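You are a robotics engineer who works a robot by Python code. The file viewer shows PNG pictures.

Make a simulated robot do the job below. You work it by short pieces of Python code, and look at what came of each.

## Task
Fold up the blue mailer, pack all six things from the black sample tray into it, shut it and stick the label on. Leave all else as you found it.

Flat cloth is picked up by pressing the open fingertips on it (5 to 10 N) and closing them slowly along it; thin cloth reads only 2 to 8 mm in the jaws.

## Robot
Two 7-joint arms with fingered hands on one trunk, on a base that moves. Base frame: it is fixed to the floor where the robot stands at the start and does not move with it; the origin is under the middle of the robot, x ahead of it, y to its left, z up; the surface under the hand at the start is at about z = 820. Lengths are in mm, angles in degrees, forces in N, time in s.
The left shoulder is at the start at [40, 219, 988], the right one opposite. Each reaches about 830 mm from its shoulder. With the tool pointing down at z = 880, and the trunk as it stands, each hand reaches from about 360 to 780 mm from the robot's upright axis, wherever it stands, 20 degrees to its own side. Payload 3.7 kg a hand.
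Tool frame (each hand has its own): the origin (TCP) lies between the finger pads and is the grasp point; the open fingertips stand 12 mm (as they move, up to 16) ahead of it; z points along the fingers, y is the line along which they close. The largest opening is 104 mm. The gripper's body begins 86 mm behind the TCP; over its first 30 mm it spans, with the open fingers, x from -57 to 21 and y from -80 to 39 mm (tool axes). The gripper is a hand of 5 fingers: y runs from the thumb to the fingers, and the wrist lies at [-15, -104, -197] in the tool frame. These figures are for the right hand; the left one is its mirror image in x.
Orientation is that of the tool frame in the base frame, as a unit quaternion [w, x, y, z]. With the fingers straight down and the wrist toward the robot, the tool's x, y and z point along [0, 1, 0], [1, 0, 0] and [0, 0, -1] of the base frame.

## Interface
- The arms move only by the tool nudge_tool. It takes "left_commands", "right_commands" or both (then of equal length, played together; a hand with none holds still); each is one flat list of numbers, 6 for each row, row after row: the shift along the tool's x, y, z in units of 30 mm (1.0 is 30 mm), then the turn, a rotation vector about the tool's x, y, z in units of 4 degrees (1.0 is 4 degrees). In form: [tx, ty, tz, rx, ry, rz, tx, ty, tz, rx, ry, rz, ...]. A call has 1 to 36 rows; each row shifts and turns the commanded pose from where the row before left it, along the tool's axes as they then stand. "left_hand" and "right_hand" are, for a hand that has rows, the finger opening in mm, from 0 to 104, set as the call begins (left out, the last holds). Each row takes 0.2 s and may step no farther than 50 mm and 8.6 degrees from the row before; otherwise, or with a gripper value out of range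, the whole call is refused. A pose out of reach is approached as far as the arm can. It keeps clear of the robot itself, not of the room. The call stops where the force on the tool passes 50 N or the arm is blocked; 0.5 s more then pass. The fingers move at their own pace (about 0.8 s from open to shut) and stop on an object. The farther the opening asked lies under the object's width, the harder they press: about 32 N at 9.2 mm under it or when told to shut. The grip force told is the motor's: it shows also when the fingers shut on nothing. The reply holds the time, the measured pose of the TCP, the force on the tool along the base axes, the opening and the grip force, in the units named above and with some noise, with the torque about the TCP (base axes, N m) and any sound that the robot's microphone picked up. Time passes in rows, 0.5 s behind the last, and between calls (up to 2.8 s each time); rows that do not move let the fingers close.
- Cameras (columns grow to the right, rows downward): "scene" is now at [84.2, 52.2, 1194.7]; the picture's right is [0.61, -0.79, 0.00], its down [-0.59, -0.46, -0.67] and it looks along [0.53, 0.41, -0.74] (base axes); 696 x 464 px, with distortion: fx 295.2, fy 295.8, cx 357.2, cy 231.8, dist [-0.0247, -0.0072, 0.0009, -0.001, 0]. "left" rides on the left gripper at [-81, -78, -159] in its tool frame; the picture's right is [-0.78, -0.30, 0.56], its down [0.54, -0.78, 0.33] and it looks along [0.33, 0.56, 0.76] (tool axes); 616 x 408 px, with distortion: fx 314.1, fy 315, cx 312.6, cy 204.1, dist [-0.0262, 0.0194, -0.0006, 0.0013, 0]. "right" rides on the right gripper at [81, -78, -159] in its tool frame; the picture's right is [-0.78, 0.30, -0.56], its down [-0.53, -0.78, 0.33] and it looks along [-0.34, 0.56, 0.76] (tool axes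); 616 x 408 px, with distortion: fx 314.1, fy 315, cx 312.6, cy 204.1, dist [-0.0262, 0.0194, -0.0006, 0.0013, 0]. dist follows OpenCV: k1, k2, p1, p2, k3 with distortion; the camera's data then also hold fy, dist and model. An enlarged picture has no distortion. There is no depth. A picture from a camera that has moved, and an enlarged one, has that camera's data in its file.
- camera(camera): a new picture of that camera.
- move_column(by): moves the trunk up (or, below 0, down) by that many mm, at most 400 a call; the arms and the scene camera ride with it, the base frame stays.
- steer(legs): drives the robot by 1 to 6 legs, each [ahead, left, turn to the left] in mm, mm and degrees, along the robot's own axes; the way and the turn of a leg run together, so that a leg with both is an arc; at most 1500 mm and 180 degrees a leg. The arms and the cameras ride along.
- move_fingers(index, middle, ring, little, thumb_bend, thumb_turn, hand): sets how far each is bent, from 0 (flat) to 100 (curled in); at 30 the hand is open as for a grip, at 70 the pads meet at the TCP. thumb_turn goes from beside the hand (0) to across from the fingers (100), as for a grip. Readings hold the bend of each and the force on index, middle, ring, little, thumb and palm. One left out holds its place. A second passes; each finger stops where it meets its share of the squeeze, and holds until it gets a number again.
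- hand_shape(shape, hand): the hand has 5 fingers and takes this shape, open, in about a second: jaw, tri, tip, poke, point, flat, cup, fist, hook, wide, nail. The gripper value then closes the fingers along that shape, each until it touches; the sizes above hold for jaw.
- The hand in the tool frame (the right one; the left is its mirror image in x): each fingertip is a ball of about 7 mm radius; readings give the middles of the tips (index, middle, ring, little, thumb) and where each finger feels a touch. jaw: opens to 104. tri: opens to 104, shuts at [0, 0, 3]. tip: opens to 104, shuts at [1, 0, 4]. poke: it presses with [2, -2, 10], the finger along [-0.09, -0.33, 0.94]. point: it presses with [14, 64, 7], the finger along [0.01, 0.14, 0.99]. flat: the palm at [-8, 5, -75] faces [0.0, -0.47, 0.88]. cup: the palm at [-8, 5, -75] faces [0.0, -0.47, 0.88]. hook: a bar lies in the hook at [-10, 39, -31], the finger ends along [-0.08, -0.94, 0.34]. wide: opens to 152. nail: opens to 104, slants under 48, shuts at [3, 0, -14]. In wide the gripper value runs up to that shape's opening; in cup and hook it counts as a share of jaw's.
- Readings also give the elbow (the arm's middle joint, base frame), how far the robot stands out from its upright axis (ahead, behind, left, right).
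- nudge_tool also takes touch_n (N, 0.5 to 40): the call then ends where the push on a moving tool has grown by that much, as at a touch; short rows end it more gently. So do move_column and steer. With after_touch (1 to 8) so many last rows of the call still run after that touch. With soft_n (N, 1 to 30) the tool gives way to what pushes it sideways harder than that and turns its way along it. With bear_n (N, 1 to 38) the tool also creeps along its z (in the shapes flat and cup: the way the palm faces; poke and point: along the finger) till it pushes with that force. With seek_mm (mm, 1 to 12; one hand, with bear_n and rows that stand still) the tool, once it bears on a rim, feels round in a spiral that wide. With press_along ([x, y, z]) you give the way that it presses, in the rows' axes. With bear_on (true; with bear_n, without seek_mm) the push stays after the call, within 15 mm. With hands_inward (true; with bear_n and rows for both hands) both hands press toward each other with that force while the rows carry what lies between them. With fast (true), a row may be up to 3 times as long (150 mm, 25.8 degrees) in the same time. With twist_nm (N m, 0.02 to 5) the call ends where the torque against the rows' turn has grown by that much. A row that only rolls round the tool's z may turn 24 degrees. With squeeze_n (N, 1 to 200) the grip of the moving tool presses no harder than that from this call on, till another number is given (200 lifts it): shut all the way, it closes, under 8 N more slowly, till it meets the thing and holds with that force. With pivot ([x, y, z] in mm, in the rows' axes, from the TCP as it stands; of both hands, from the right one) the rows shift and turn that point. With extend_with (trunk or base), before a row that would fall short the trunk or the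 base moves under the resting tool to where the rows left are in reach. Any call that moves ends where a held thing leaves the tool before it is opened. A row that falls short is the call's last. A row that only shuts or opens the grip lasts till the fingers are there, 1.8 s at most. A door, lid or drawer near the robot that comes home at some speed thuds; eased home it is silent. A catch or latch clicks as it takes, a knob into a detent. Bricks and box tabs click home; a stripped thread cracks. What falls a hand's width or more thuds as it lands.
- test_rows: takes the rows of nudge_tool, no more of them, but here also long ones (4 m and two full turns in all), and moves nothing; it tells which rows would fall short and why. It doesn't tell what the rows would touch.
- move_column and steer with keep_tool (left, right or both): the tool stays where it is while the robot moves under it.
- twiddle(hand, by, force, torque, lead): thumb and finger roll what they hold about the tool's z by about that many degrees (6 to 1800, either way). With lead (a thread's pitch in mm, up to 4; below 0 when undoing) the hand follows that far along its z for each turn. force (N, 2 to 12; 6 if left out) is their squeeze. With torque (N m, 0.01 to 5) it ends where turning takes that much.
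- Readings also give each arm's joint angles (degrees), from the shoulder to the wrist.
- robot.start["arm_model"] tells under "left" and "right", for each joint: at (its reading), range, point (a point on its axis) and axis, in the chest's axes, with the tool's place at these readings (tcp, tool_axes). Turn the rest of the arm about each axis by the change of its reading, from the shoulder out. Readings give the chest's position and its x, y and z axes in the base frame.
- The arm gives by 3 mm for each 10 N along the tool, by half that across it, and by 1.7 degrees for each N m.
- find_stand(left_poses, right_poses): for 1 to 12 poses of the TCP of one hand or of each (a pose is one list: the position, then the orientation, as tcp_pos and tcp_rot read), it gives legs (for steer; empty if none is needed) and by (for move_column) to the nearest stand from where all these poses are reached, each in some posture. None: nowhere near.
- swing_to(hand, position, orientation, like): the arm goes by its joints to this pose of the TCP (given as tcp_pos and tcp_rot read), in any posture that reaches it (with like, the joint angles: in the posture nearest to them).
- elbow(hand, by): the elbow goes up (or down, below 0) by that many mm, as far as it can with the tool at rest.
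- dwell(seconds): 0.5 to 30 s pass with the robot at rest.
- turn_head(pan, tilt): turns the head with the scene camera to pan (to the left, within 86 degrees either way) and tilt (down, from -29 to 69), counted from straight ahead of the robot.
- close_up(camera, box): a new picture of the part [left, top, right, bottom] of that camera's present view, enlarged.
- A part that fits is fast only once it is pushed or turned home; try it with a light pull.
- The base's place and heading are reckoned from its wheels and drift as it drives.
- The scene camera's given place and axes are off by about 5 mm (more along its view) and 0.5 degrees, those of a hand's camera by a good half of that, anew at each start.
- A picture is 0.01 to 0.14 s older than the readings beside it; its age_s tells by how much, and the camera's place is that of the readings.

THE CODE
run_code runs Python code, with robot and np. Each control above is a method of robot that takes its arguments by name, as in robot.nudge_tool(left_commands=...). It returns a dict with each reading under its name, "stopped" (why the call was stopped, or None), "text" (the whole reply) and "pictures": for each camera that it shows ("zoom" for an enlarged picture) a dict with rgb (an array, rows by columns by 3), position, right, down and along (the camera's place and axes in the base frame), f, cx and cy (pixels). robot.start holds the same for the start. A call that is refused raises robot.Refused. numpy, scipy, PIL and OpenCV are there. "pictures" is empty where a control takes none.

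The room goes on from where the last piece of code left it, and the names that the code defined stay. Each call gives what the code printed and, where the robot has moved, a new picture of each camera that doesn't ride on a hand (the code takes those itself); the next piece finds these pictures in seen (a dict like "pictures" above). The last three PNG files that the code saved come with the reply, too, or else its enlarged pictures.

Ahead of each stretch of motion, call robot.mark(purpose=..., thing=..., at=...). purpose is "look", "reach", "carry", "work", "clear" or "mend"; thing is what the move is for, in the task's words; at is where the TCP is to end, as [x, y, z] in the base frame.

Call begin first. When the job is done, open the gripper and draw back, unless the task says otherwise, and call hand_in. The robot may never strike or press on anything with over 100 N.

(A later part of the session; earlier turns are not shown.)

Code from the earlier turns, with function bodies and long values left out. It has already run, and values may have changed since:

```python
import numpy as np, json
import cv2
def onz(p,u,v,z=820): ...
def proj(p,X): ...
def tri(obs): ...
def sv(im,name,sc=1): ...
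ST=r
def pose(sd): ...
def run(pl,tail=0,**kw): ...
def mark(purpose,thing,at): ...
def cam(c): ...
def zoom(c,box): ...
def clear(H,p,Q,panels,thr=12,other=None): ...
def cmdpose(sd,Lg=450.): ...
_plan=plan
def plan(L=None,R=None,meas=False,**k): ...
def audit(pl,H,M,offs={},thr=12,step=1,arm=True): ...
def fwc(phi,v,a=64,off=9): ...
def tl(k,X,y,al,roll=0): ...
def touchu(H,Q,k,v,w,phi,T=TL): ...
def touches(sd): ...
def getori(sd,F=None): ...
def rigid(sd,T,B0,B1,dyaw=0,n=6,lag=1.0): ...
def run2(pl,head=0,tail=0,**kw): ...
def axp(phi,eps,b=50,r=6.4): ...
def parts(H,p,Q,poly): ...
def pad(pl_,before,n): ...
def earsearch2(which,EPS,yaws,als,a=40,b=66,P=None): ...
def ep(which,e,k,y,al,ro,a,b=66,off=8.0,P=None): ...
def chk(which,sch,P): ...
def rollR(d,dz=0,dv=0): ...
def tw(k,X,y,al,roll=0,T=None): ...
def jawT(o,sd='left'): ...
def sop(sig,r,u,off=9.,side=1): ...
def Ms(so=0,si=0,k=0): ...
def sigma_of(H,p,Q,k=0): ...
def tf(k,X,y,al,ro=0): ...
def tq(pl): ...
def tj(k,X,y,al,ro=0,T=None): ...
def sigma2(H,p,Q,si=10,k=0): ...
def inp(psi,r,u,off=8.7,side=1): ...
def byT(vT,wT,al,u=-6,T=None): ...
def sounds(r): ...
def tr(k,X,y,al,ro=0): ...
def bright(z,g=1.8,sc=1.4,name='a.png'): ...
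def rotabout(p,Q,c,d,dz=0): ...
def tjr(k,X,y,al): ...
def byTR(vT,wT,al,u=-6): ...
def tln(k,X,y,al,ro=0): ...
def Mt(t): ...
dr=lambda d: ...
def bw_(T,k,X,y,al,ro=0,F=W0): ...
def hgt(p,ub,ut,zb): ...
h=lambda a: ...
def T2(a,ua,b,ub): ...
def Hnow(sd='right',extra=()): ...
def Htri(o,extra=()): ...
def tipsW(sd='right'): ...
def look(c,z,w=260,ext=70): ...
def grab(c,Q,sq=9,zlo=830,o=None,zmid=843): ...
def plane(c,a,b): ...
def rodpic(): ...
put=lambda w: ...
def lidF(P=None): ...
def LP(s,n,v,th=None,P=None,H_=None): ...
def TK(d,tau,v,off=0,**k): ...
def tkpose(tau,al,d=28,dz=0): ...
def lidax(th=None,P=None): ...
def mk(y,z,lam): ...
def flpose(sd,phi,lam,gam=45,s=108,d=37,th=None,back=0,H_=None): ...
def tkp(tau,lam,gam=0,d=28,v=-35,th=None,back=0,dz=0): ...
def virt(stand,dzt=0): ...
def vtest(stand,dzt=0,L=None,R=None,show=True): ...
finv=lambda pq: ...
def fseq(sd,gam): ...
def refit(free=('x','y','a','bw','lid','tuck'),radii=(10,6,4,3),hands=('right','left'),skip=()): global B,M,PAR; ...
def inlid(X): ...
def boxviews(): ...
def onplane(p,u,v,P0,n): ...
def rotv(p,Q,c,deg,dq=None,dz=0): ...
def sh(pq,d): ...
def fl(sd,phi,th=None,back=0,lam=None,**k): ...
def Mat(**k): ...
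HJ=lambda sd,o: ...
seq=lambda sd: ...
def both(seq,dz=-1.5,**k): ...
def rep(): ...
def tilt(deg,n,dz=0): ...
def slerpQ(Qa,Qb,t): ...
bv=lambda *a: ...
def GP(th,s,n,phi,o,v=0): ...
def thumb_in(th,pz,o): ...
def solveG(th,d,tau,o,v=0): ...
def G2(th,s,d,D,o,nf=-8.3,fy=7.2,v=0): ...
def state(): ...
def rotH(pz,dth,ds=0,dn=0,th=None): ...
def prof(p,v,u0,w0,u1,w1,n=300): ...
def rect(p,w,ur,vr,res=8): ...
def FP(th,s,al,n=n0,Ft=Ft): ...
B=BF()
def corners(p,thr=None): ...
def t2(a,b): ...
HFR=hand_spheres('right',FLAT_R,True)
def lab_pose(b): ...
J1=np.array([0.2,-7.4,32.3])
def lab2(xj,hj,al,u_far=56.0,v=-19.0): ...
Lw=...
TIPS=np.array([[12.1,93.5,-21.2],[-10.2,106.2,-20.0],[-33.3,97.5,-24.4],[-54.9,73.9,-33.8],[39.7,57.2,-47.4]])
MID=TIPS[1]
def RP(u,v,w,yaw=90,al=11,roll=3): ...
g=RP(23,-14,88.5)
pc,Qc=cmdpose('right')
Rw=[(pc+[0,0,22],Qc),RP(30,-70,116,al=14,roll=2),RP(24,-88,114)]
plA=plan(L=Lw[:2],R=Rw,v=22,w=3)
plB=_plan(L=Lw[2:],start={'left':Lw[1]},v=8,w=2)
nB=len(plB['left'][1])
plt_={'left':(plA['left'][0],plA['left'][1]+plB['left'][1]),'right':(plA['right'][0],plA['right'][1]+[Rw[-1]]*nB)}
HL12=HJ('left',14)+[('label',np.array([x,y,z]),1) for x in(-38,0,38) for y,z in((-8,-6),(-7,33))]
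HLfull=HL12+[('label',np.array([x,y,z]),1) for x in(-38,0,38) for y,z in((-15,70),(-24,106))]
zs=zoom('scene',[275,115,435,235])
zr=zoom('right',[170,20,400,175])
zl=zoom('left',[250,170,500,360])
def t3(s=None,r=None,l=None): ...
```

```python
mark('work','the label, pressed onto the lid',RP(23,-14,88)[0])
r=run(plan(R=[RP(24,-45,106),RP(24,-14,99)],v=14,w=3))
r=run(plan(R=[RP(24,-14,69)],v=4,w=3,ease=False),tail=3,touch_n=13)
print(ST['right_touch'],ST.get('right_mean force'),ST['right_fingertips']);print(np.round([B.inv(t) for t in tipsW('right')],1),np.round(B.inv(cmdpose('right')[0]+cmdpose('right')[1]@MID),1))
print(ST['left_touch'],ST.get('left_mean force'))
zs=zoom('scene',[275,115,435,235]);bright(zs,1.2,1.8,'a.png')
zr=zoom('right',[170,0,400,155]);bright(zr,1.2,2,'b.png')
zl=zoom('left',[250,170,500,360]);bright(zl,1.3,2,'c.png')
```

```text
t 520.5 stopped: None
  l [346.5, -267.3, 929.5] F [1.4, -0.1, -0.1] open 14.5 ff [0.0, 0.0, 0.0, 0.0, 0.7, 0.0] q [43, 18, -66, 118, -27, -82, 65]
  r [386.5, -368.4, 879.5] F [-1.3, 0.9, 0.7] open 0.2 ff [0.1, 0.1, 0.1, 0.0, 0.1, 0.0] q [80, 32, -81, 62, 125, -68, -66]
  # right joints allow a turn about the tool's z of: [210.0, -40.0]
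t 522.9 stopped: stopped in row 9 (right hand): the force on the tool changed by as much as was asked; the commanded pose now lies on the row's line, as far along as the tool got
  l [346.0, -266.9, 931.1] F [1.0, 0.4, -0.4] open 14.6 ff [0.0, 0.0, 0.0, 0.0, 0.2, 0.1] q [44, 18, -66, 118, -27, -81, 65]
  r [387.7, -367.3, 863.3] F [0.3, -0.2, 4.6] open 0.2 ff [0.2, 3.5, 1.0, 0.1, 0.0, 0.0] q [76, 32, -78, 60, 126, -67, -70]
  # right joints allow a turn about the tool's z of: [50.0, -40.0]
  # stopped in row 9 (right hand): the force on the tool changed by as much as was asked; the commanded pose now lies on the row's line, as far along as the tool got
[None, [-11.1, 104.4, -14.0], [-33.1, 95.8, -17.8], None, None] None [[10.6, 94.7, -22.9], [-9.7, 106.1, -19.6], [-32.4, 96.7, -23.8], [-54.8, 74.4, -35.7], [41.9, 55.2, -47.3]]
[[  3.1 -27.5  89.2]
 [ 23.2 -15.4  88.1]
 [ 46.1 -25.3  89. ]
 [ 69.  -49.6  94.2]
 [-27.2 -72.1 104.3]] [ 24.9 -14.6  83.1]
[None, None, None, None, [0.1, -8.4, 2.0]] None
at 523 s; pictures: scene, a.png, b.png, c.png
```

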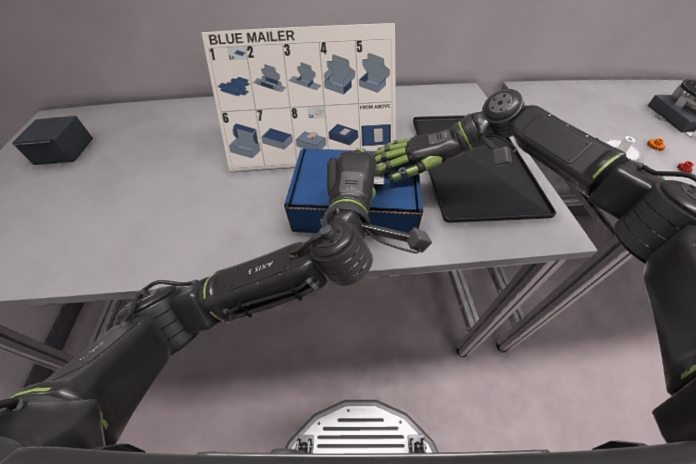

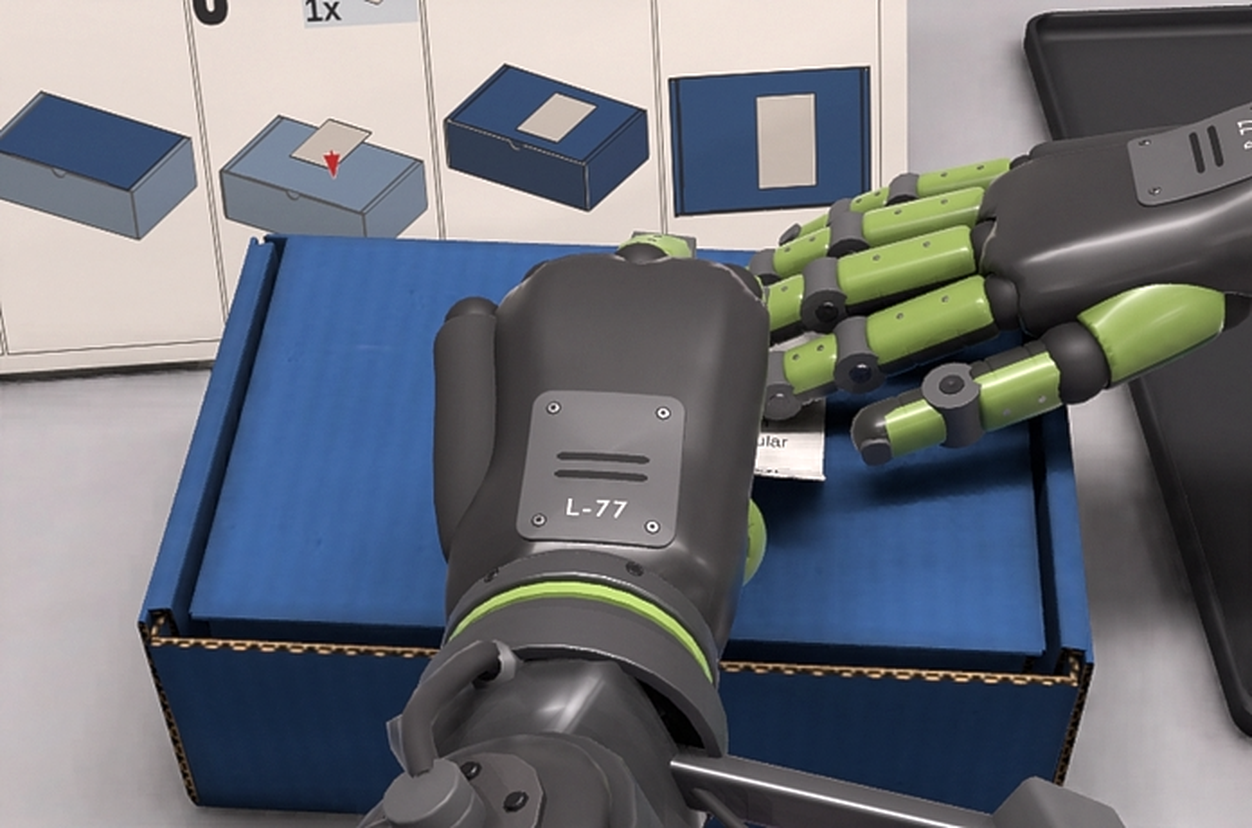

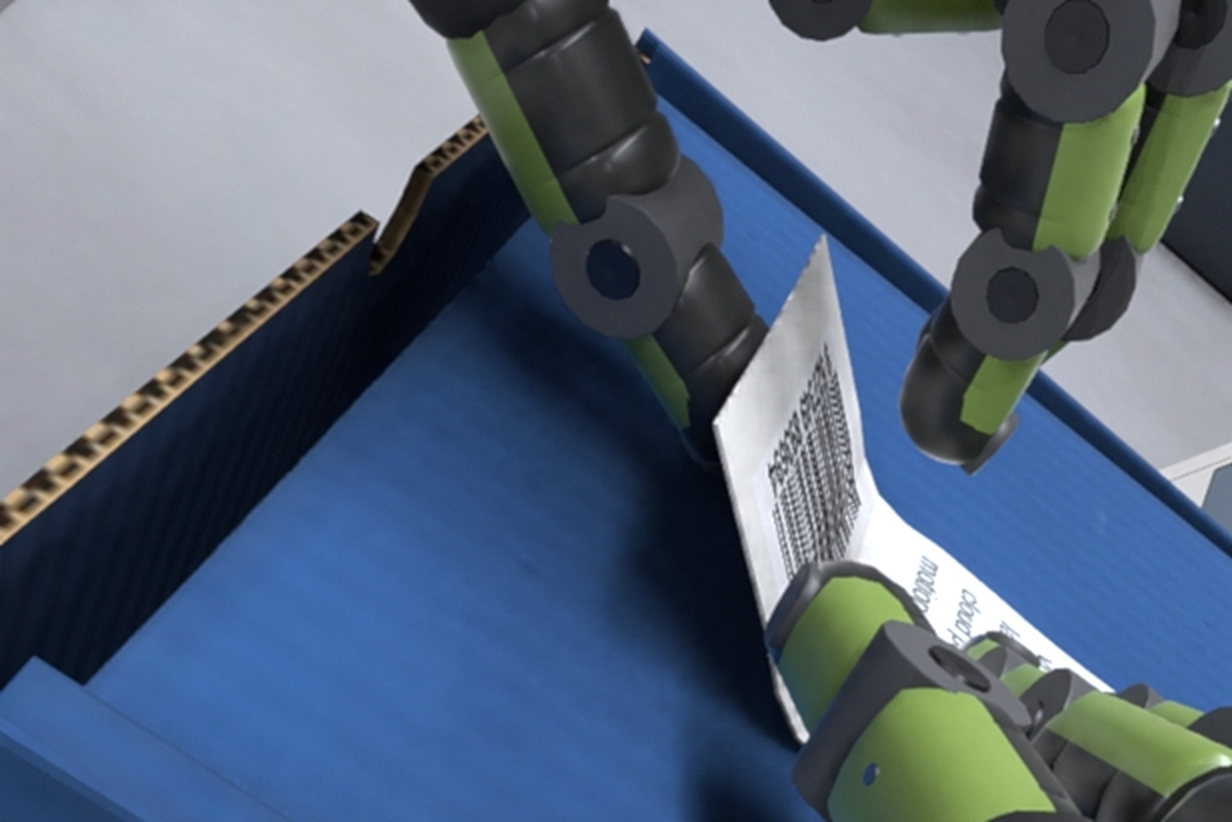

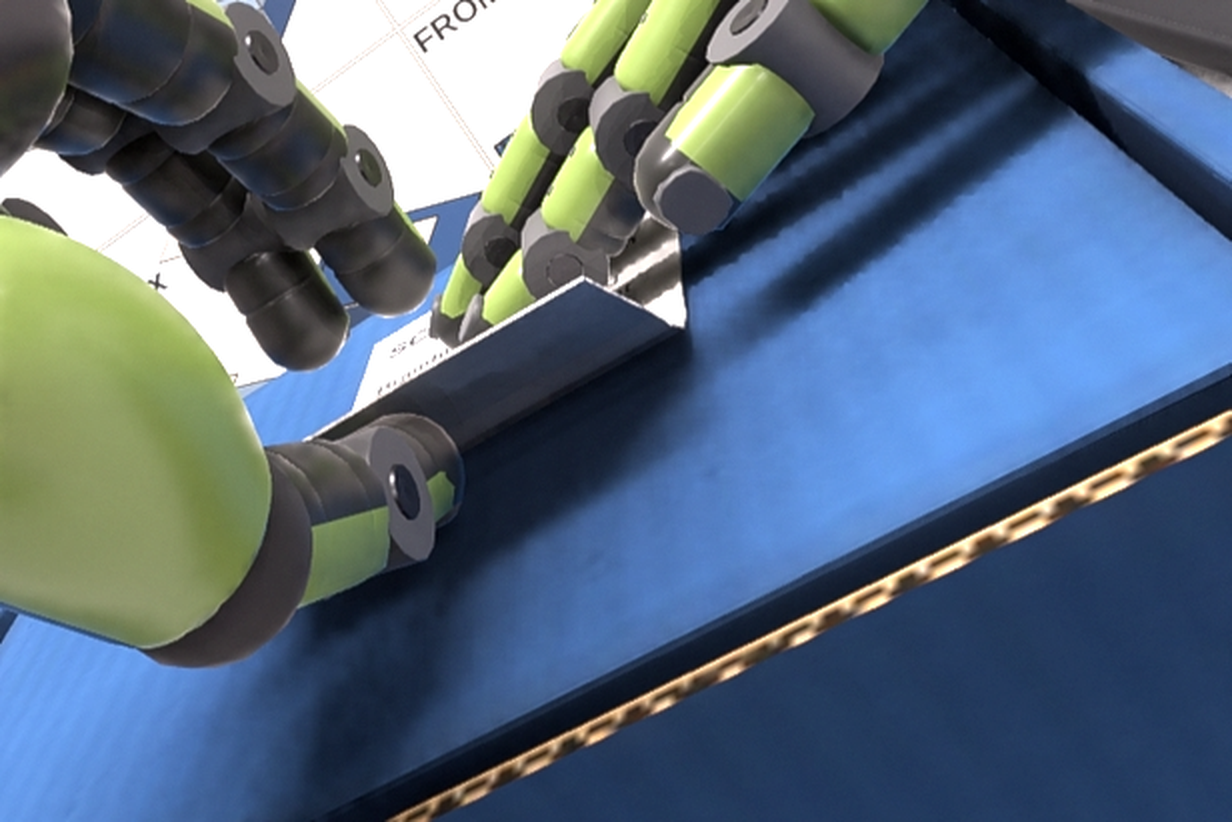

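```python
r=run(plan(R=[RP(24,-14,72,roll=1.5)],v=4,w=3,ease=False),tail=1)
pc,Qc=cmdpose('left');U=B.R[:,0]
Lw=[(pc-U*4+[0,0,-3],Qc),(pc-U*20+[0,0,-3],Qc)]
mark('clear','the label',Lw[-1][0])
r=run(plan(L=Lw,v=4,w=3,ease=False),tail=2,touch_n=7)
print(ST['left_touch'],ST.get('left_mean force'),ST.get('right_mean force'))
zs=zoom('scene',[275,115,435,235]);bright(zs,1.2,1.8,'a.png')
zr=zoom('right',[170,0,400,155]);bright(zr,1.2,2,'b.png')
zl=zoom('left',[250,170,500,360]);bright(zl,1.3,2,'c.png')
```

```text
t 524.0 stopped: None
  l [345.3, -267.6, 930.3] F [0.1, 0.9, 0.3] open 13.0 ff [0.0, 0.0, 0.0, 0.0, 0.0, 0.1] q [44, 18, -66, 118, -27, -81, 65]
  r [388.7, -367.1, 862.0] F [-0.6, -2.8, 13.8] open 0.2 ff [4.6, 7.4, 1.6, 0.0, 0.1, 0.0] q [76, 33, -78, 62, 125, -65, -70]
  # right joints allow a turn about the tool's z of: [50.0, -40.0]
t 526.1 stopped: None
  l [326.6, -266.3, 926.3] F [0.0, 0.3, 0.4] open 13.0 ff [0.0, 0.0, 0.1, 0.1, 0.0, 0.0] q [42, 18, -67, 121, -29, -84, 65]
  r [388.7, -366.6, 862.0] F [-0.5, -2.6, 12.9] open 0.2 ff [0.4, 9.8, 2.9, 0.1, 0.0, 0.0] q [76, 33, -78, 62, 125, -65, -70]
  # left joints allow a turn about the tool's z of: [290.0, -60.0]
Traceback (most recent call last):
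  File "code289", line 6, in <module>
    print(ST['left_touch'],ST.get('left_mean force'),ST.get('right_mean force'))
          ~~^^^^^^^^^^^^^^
KeyError: 'left_touch'
at 526 s; pictures: scene
```

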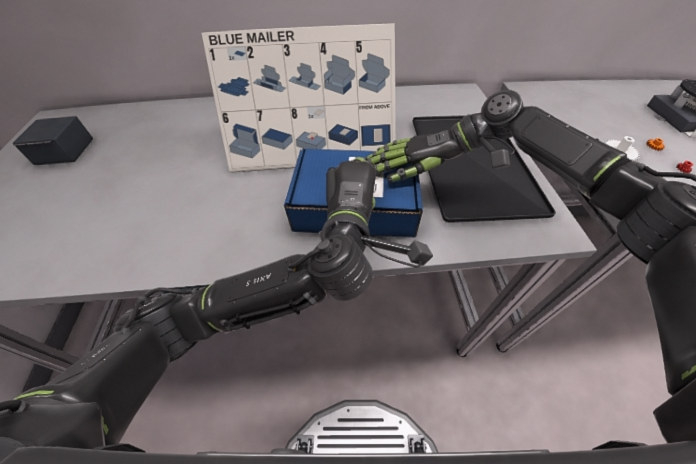

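```python
zs=zoom('scene',[275,115,435,235]);bright(zs,1.2,1.8,'a.png')
zr=zoom('right',[130,0,400,180]);bright(zr,1.2,2,'b.png')
zl=zoom('left',[250,170,500,360]);bright(zl,1.3,2,'c.png')
print(np.round([B.inv(t) for t in tipsW('right')],1),ST.get('right_touch'))
```

```text
[[  1.3 -23.9  89.3]
 [ 25.1 -13.2  86.9]
 [ 47.5 -24.   88.9]
 [ 69.1 -49.   93.9]
 [-27.5 -70.5 101.6]] [[12.7, 95.0, -19.5], [-10.9, 105.8, -15.8], [-32.7, 95.4, -19.2], None, None]
at 526 s; pictures: a.png, b.png, c.png
```

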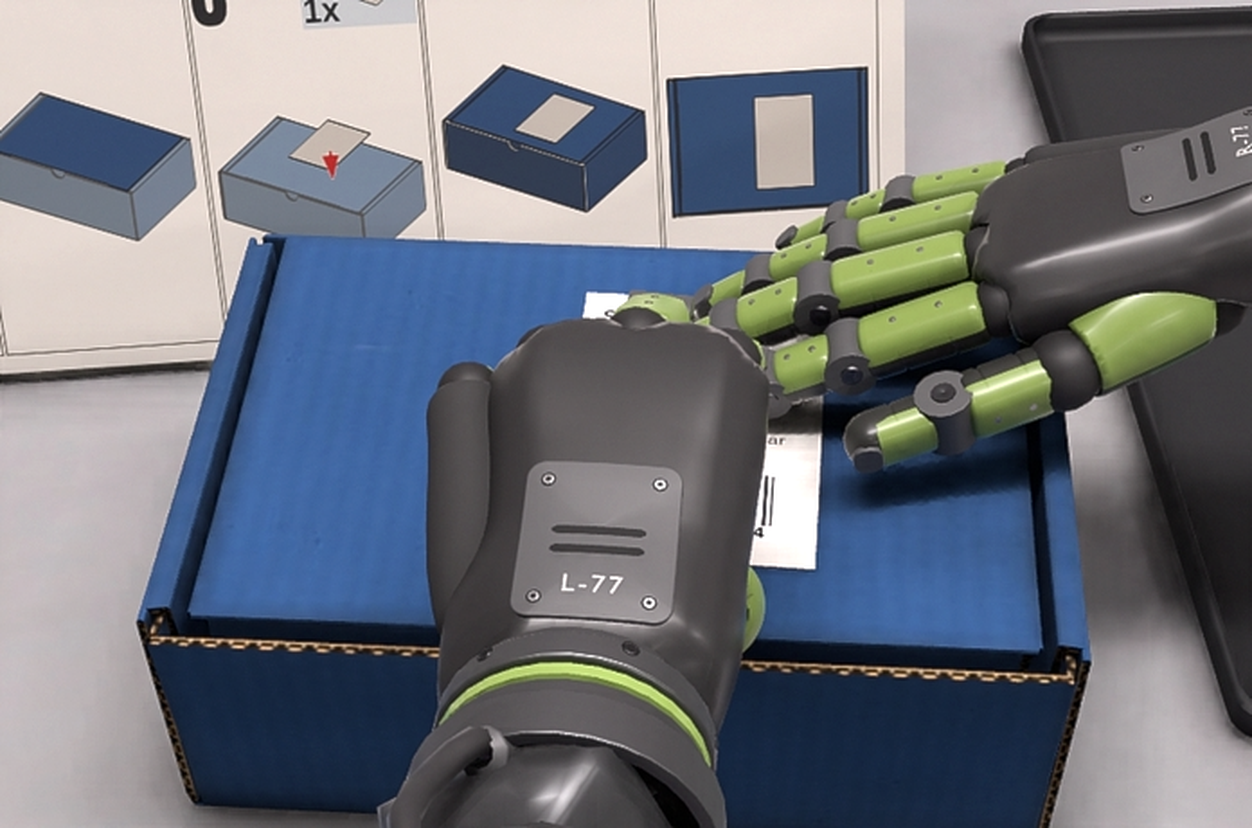

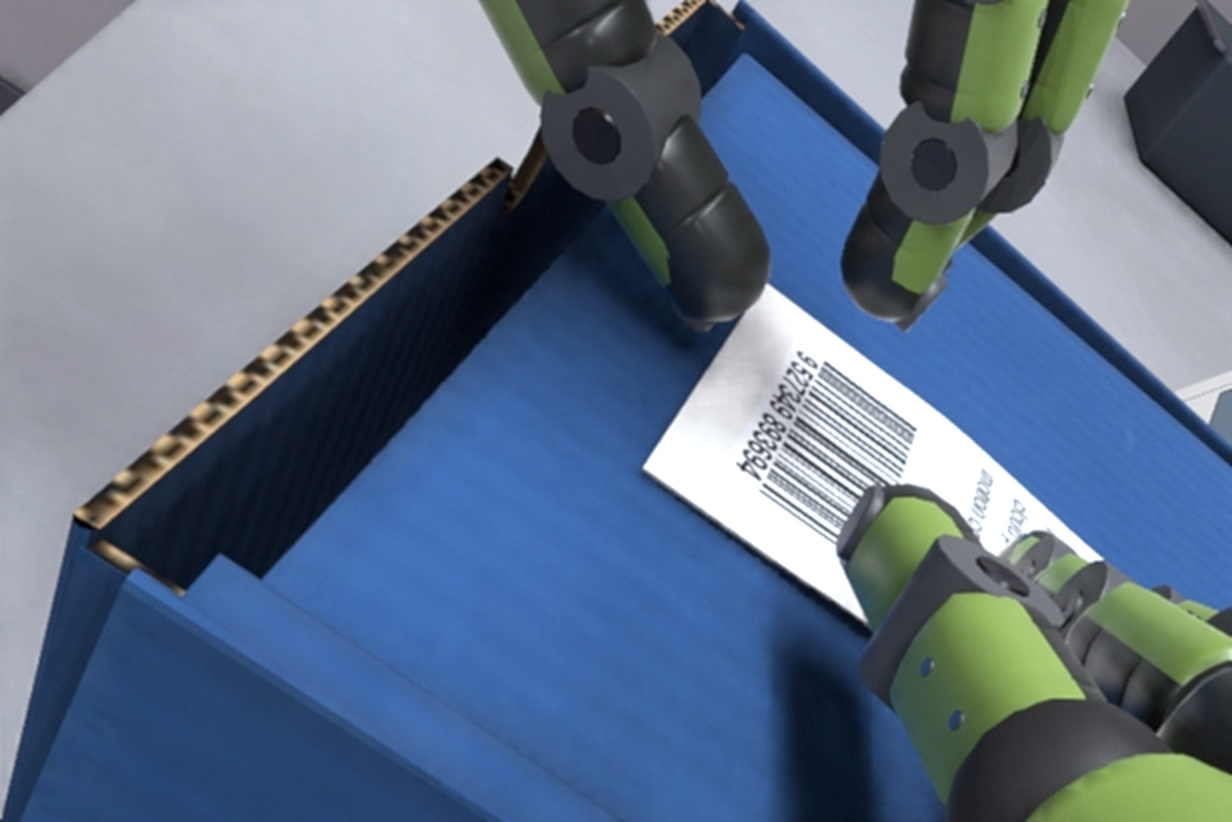

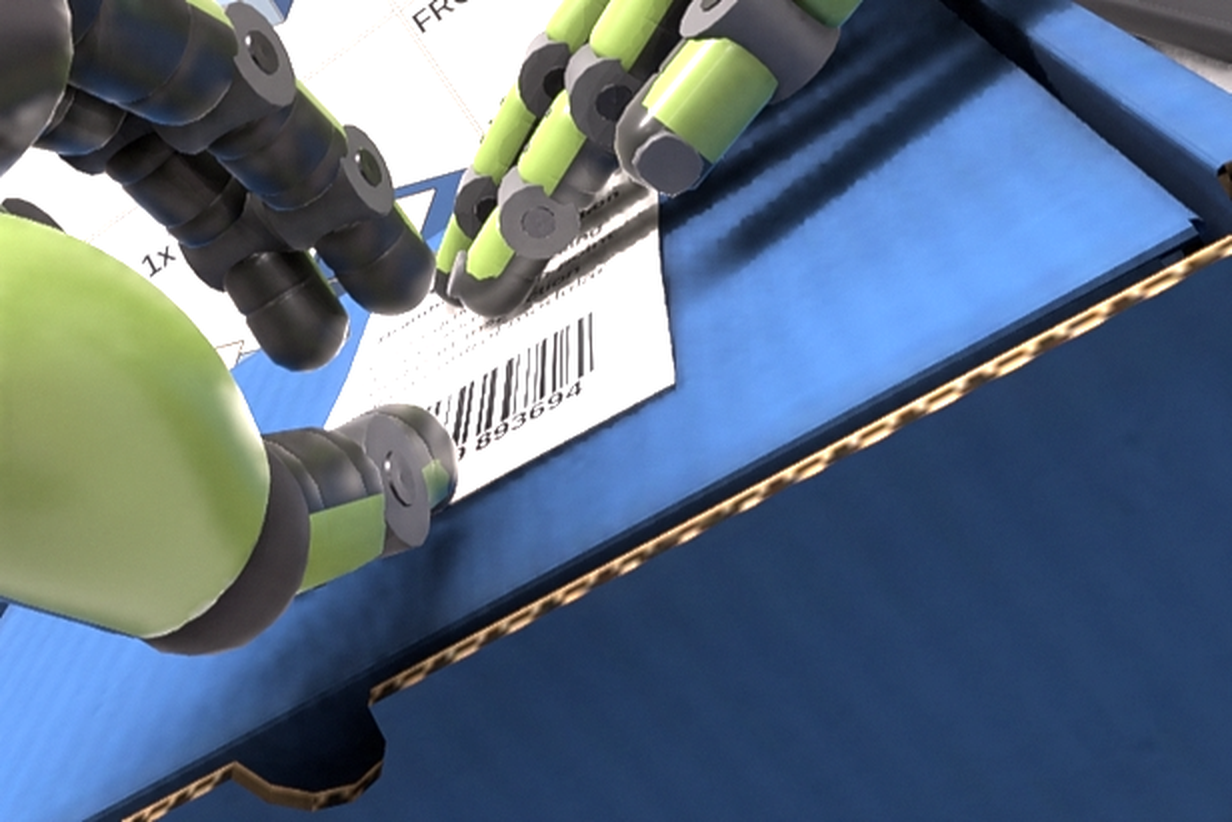

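```python
pc,Qc=cmdpose('left')
Lw=[(pc+[-3,0,28],Qc),(B.p(-55,60,170),Qc),(B.p(-35,235,195),B.r(0,46))]
pL_=plan(L=Lw,v=22,w=4)['left']
R_=lambda u,w,v=-14:RP(u,v,w,roll=1.5)
def dab(u,w0): return [R_(u,w0+4),R_(u,w0-3),R_(u,w0-10),R_(u,w0-16),R_(u,w0-16),R_(u,w0-16),R_(u,w0-8),R_(u,w0+1)]
rr=[R_(24,80),R_(24,89),R_(29,96),R_(38,96)]+dab(41,88.5)+[R_(35,96),R_(21,98),R_(7,96)]+dab(2,88)+[R_(-3,96),R_(-17,98),R_(-31,96)]+dab(-35,87.5)[:6]
nl=len(pL_[1]);print(nl,len(rr))
plu={'left':(pL_[0],pL_[1]+[pL_[1][-1]]*(len(rr)-nl)),'right':(cmdpose('right'),rr)}
t_=tq(plu);print(t_)
audit({k:(v[0],v[1][:18]) for k,v in plu.items()},{'left':HJ('left',13),'right':HFR},Mat(),thr=8,step=2,arm=False)
for q in rr[-6:]: print(clear(HFR,*q,{k:v for k,v in Mat().items() if k in('fw','so1','si1','card')},6))
```

```text
15 32
every row is in reach
0  l [-57 -18 116] r332  | r [  13 -114   40] r544 lid:ring -8 |
2  l [-59  -4 150] r314  | r [  18 -114   56] r547 lid:middle 6 |
4  l [-56  37 164] r294  | r [  30 -114   53] r559 lid:middle 2 |
6  l [-54  79 174] r280  | r [  30 -114   39] r561 bw:little -4; lid:index -8 |
8  l [-50 121 183] r274  | r [  30 -114   33] r562 bw:little -7; lid:middle -8 |
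10  l [-45 164 190] r275  | r [  30 -114   41] r560 bw:little -2; lid:ring -8 |
12  l [-39 207 194] r284  | r [  24 -114   56] r553 lid:middle 6 |
14  l [-35 235 195] r294  | r [  -4 -114   56] r525 lid:middle 7 |
16  l [-35 235 195] r294  | r [  -9 -114   45] r521 lid:middle -4 |



fw:thumb 1
fw:thumb 1
fw:thumb 1
at 526 s; pictures: scene
```

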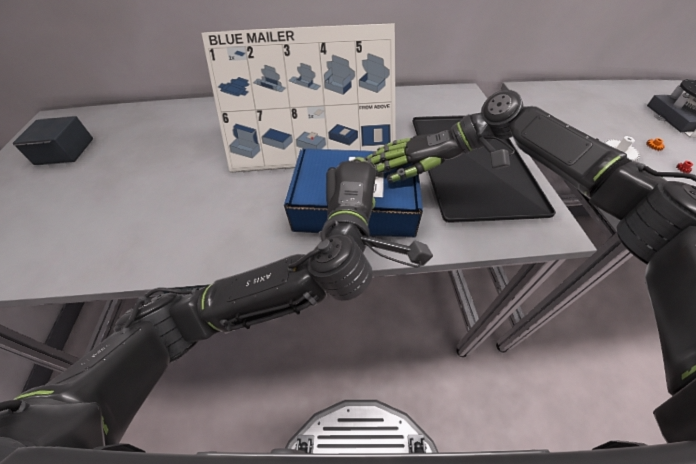

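```python
mark('work','the label, pressed onto the lid',rr[-1][0])
r=run(plu)
print(ST.get('right_touch'),ST.get('right_mean force'));print(np.round([B.inv(t) for t in tipsW('right')],1))
Rw=[R_(-35,100),RP(-25,-60,150,al=16,roll=0),RP(-10,-190,215,yaw=82,al=24,roll=0)]
plv=plan(R=Rw,v=24,w=4);n_=len(plv['right'][1]);cl=cmdpose('left');plv['left']=(cl,[cl]*n_)
t_=tq(plv);print(t_)
if 'every row' in t_ and not r['stopped']:
    mark('clear','the label and the blue mailer',Rw[-1][0])
    r=run(plv,left_hand=70)
zs=zoom('scene',[275,125,435,245]);bright(zs,1.1,2,'a.png')
zr=cam('right');bright(zr,1.1,2,'b.png')
zl=cam('left');bright(zl,1.2,2,'c.png')
```

```text
t 533.8 stopped: None
  l [370.1, -15.9, 1015.8] F [0.2, 0.4, 0.8] open 13.0 ff [0.0, 0.0, 0.1, 0.0, 0.0, 0.0] q [40, 62, -37, 130, 8, -57, 64]
  r [329.5, -358.6, 860.6] F [-1.3, -0.4, 13.0] open 96.2 ff [1.0, 7.1, 4.6, 0.0, 0.1, 0.1] q [74, 42, -80, 82, 122, -57, -61]
  # left joints allow a turn about the tool's z of: [40.0, -110.0]
  # right joints allow a turn about the tool's z of: [40.0, -120.0]
[[10.7, 93.5, -18.1], [-11.2, 106.3, -16.3], [-32.9, 96.9, -19.3], None, None] [-1.21, -2.71, 11.62]
[[-57.2 -22.7  86.4]
 [-34.2 -10.3  86.5]
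 [-12.1 -21.   87.1]
 [  9.5 -45.9  92.2]
 [-87.1 -67.5 100.1]]
every row is in reach
t 537.0 stopped: None
  l [370.2, -17.2, 1014.5] F [0.3, 0.4, -1.6] open 69.5 ff [0.1, 0.1, 0.0, 0.0, 0.0, 0.0] q [39, 62, -37, 130, 7, -57, 64]
  r [327.8, -524.4, 974.1] F [-0.4, -0.2, -0.2] open 0.3 ff [0.0, 0.0, 0.1, 0.0, 0.0, 0.0] q [76, 61, -67, 77, 137, -73, -70]
  # left joints allow a turn about the tool's z of: [40.0, -110.0]
  # right joints allow a turn about the tool's z of: [230.0, -100.0]
at 537 s; pictures: scene, a.png, b.png, c.png
```

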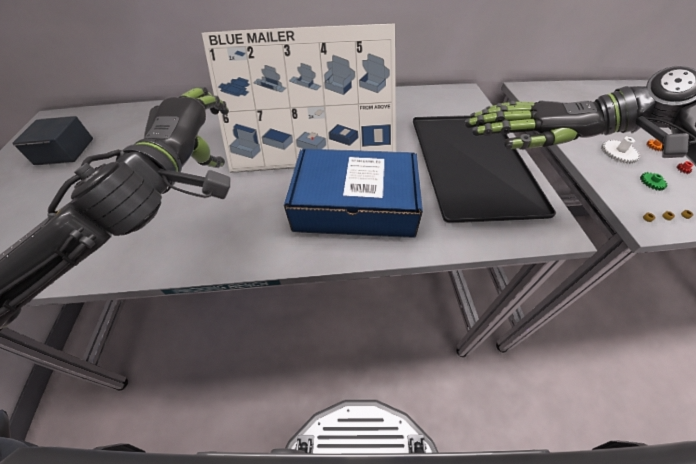

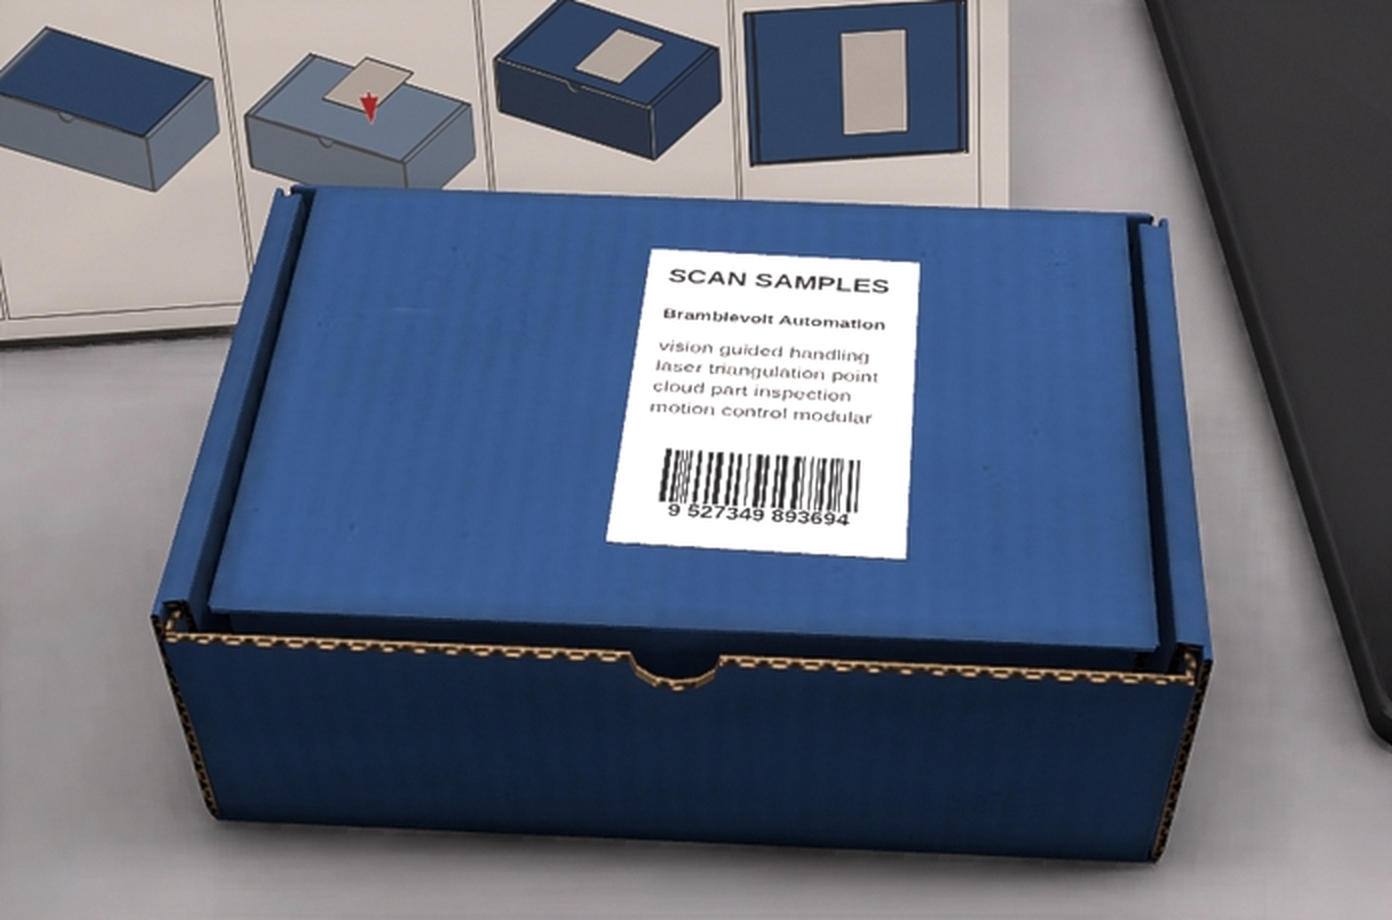

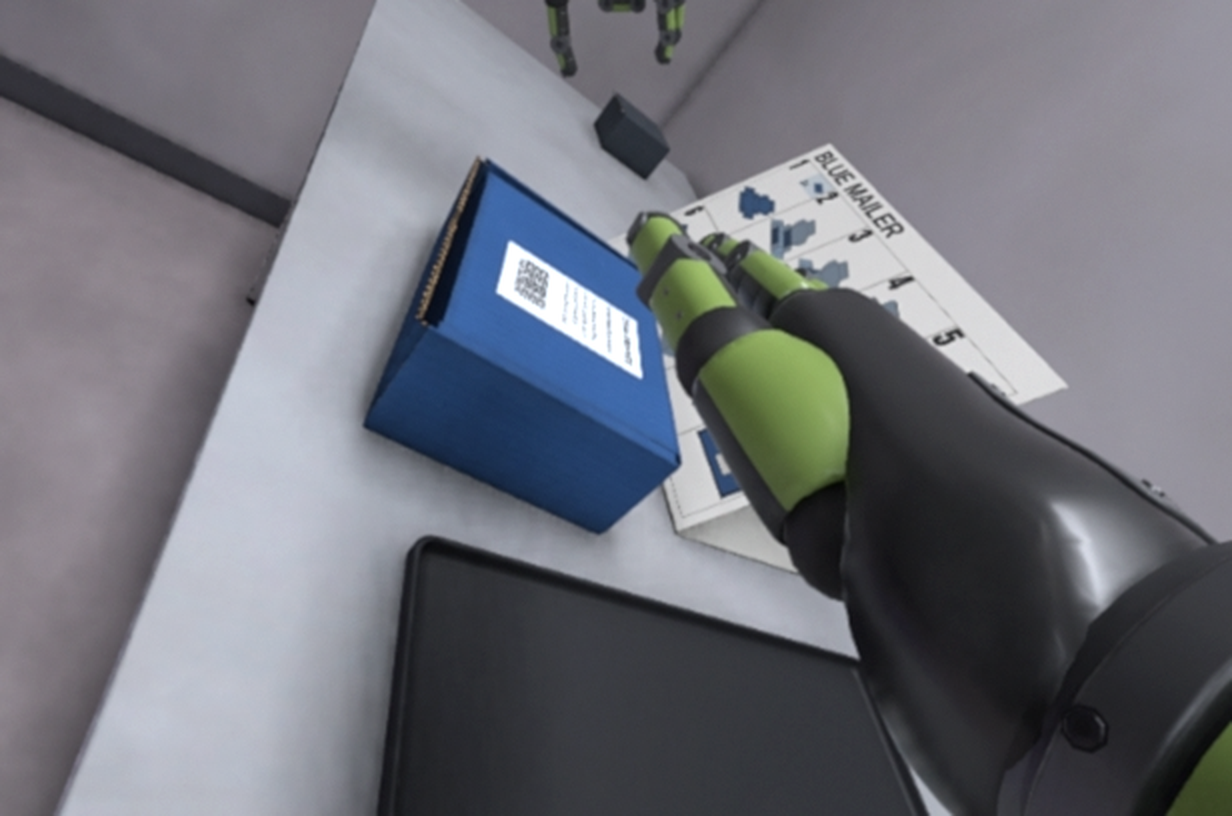

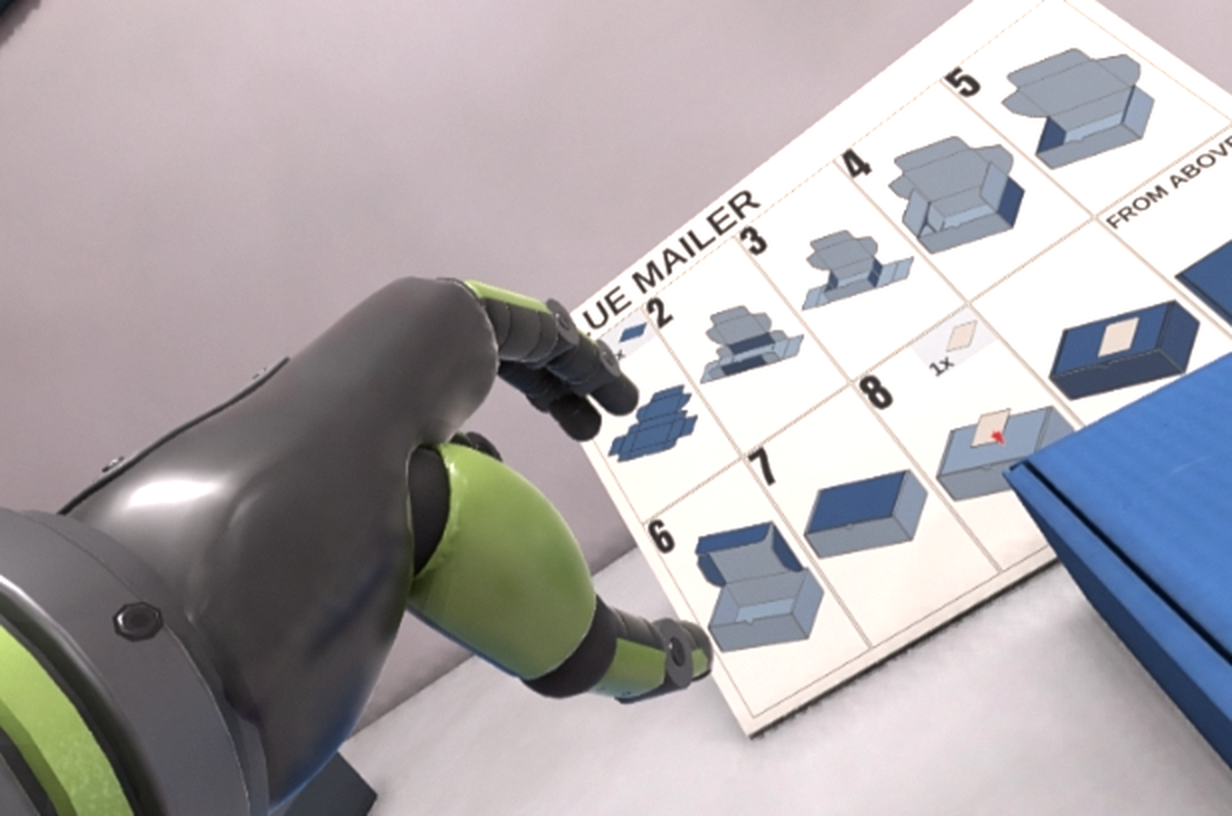

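```python
Hl=cv2.getPerspectiveTransform(np.float32([(316,188),(1126,214),(1158,648),(210,608)]),np.float32([(85.4,118),(85.4,-118),(-81,-118),(-81,118)]))
L4=cv2.perspectiveTransform(np.float32([[(652,249),(920,263),(906,560),(606,542)]]),Hl)[0];print(np.round(L4,1),'centre',np.round(L4.mean(0),1),'turn',np.round(np.degrees(np.arctan2(*((L4[0]+L4[1]-L4[2]-L4[3])[::-1]))),1))
zr=zoom('right',[225,100,345,200]);bright(zr,1.0,2,'b.png')
z2=zoom('scene',[335,150,395,205]);bright(z2,0.9,1.6,'a.png')
for nm,uv in(('lidFL',(210,608)),('lidFR',(1158,648))): print(nm,np.round(B.inv(onz(zs,uv[0]/2,uv[1]/2,900.5)),1),np.round(B.inv(onplane(zs,uv[0]/2,uv[1]/2,B.p(-83.5,0,0),B.R[:,0])),1))
st0=robot.start['pictures']['scene'];sv(st0['rgb'],'c.png',1.6)
```

```text
[[ 63.   17.3]
 [ 60.8 -59. ]
 [-54.8 -56.1]
 [-52.7  20.6]] centre [  4.  -19.3] turn -1.5
lidFL [-82.8 117.6  80.5] [-83.5 117.3  81.3]
lidFR [ -83.  -116.6   80.5] [ -83.5 -116.5   81. ]
at 537 s; pictures: b.png, a.png, c.png
```

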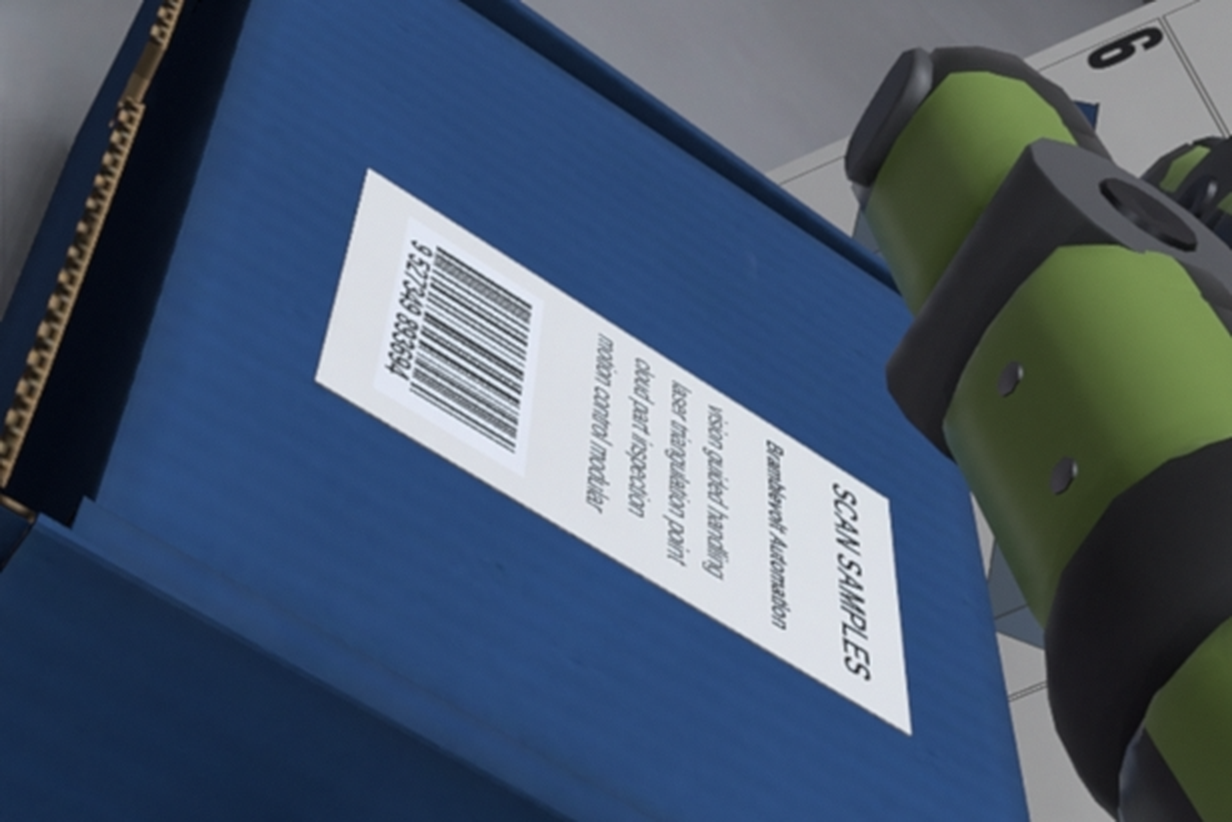

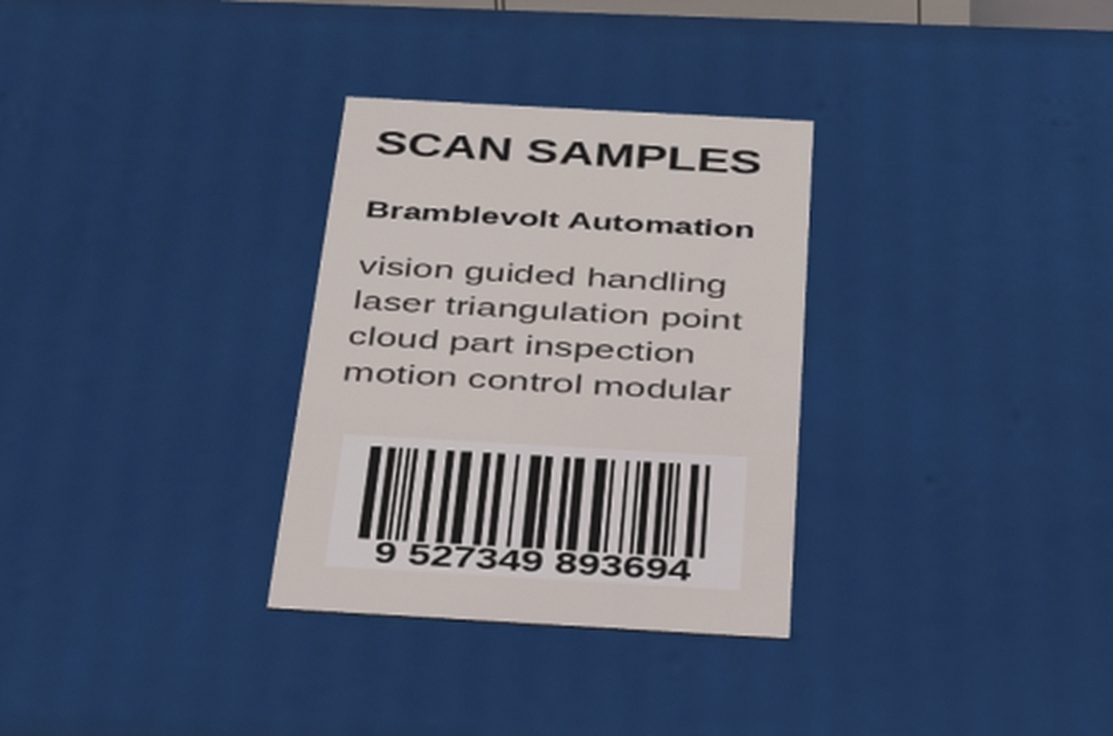

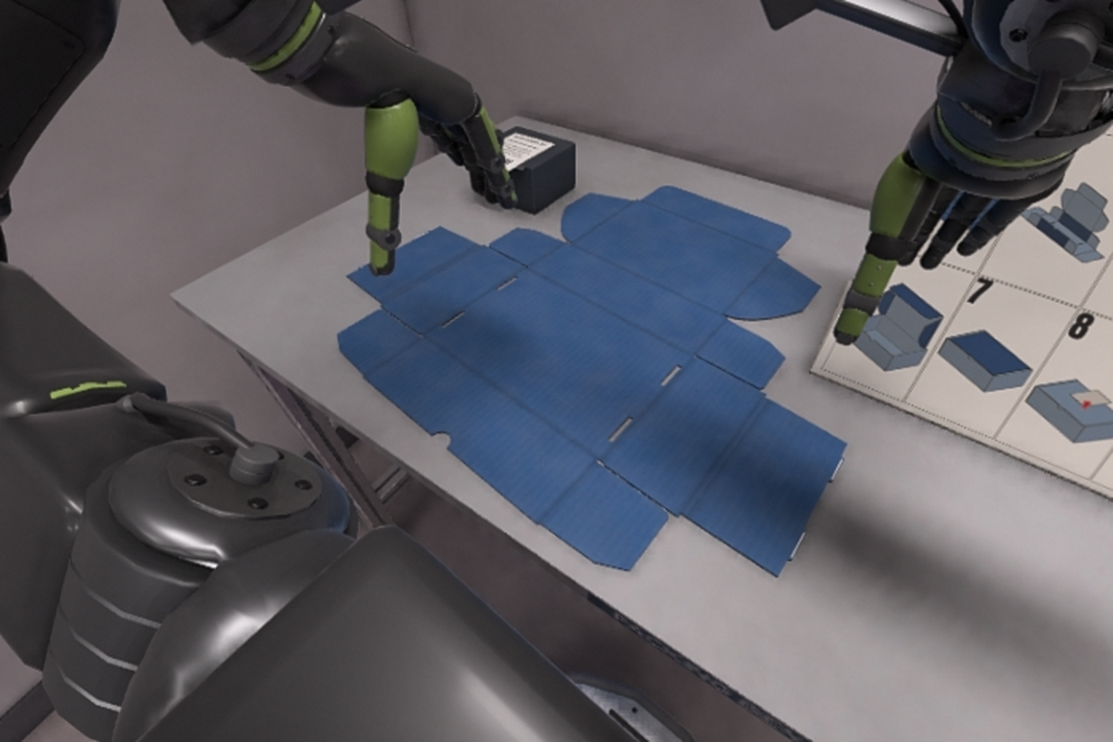

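```python
z3=zoom('right',[240,135,330,195]);bright(z3,1.25,2,'b.png')
z4=zoom('scene',[338,180,388,205]);bright(z4,1.1,1.6,'a.png')
zr=z3
def rect2(p,w,ur,vr,res=10,g=1.2):
    us=np.arange(ur[0],ur[1],1/res);vv=np.arange(vr[1],vr[0],-1/(res*3));V,U=np.meshgrid(vv,us,indexing='ij')
    X=B.p(0,0,0)+U[...,None]*B.R[:,0]+V[...,None]*B.R[:,1]+(w+U[...,None]*0.015)*np.array([0,0,1.]);uv=proj(p,X.reshape(-1,3)).reshape(*U.shape,2).astype(np.float32)
    return cv2.remap(np.clip(p['rgb']*g,0,255).astype(np.uint8),uv[...,0],uv[...,1],cv2.INTER_CUBIC)
sv(rect2(z3,81.8,(-65,68),(-68,-48),9),'c.png',1)
```

```text
at 537 s; pictures: b.png, a.png, c.png
```

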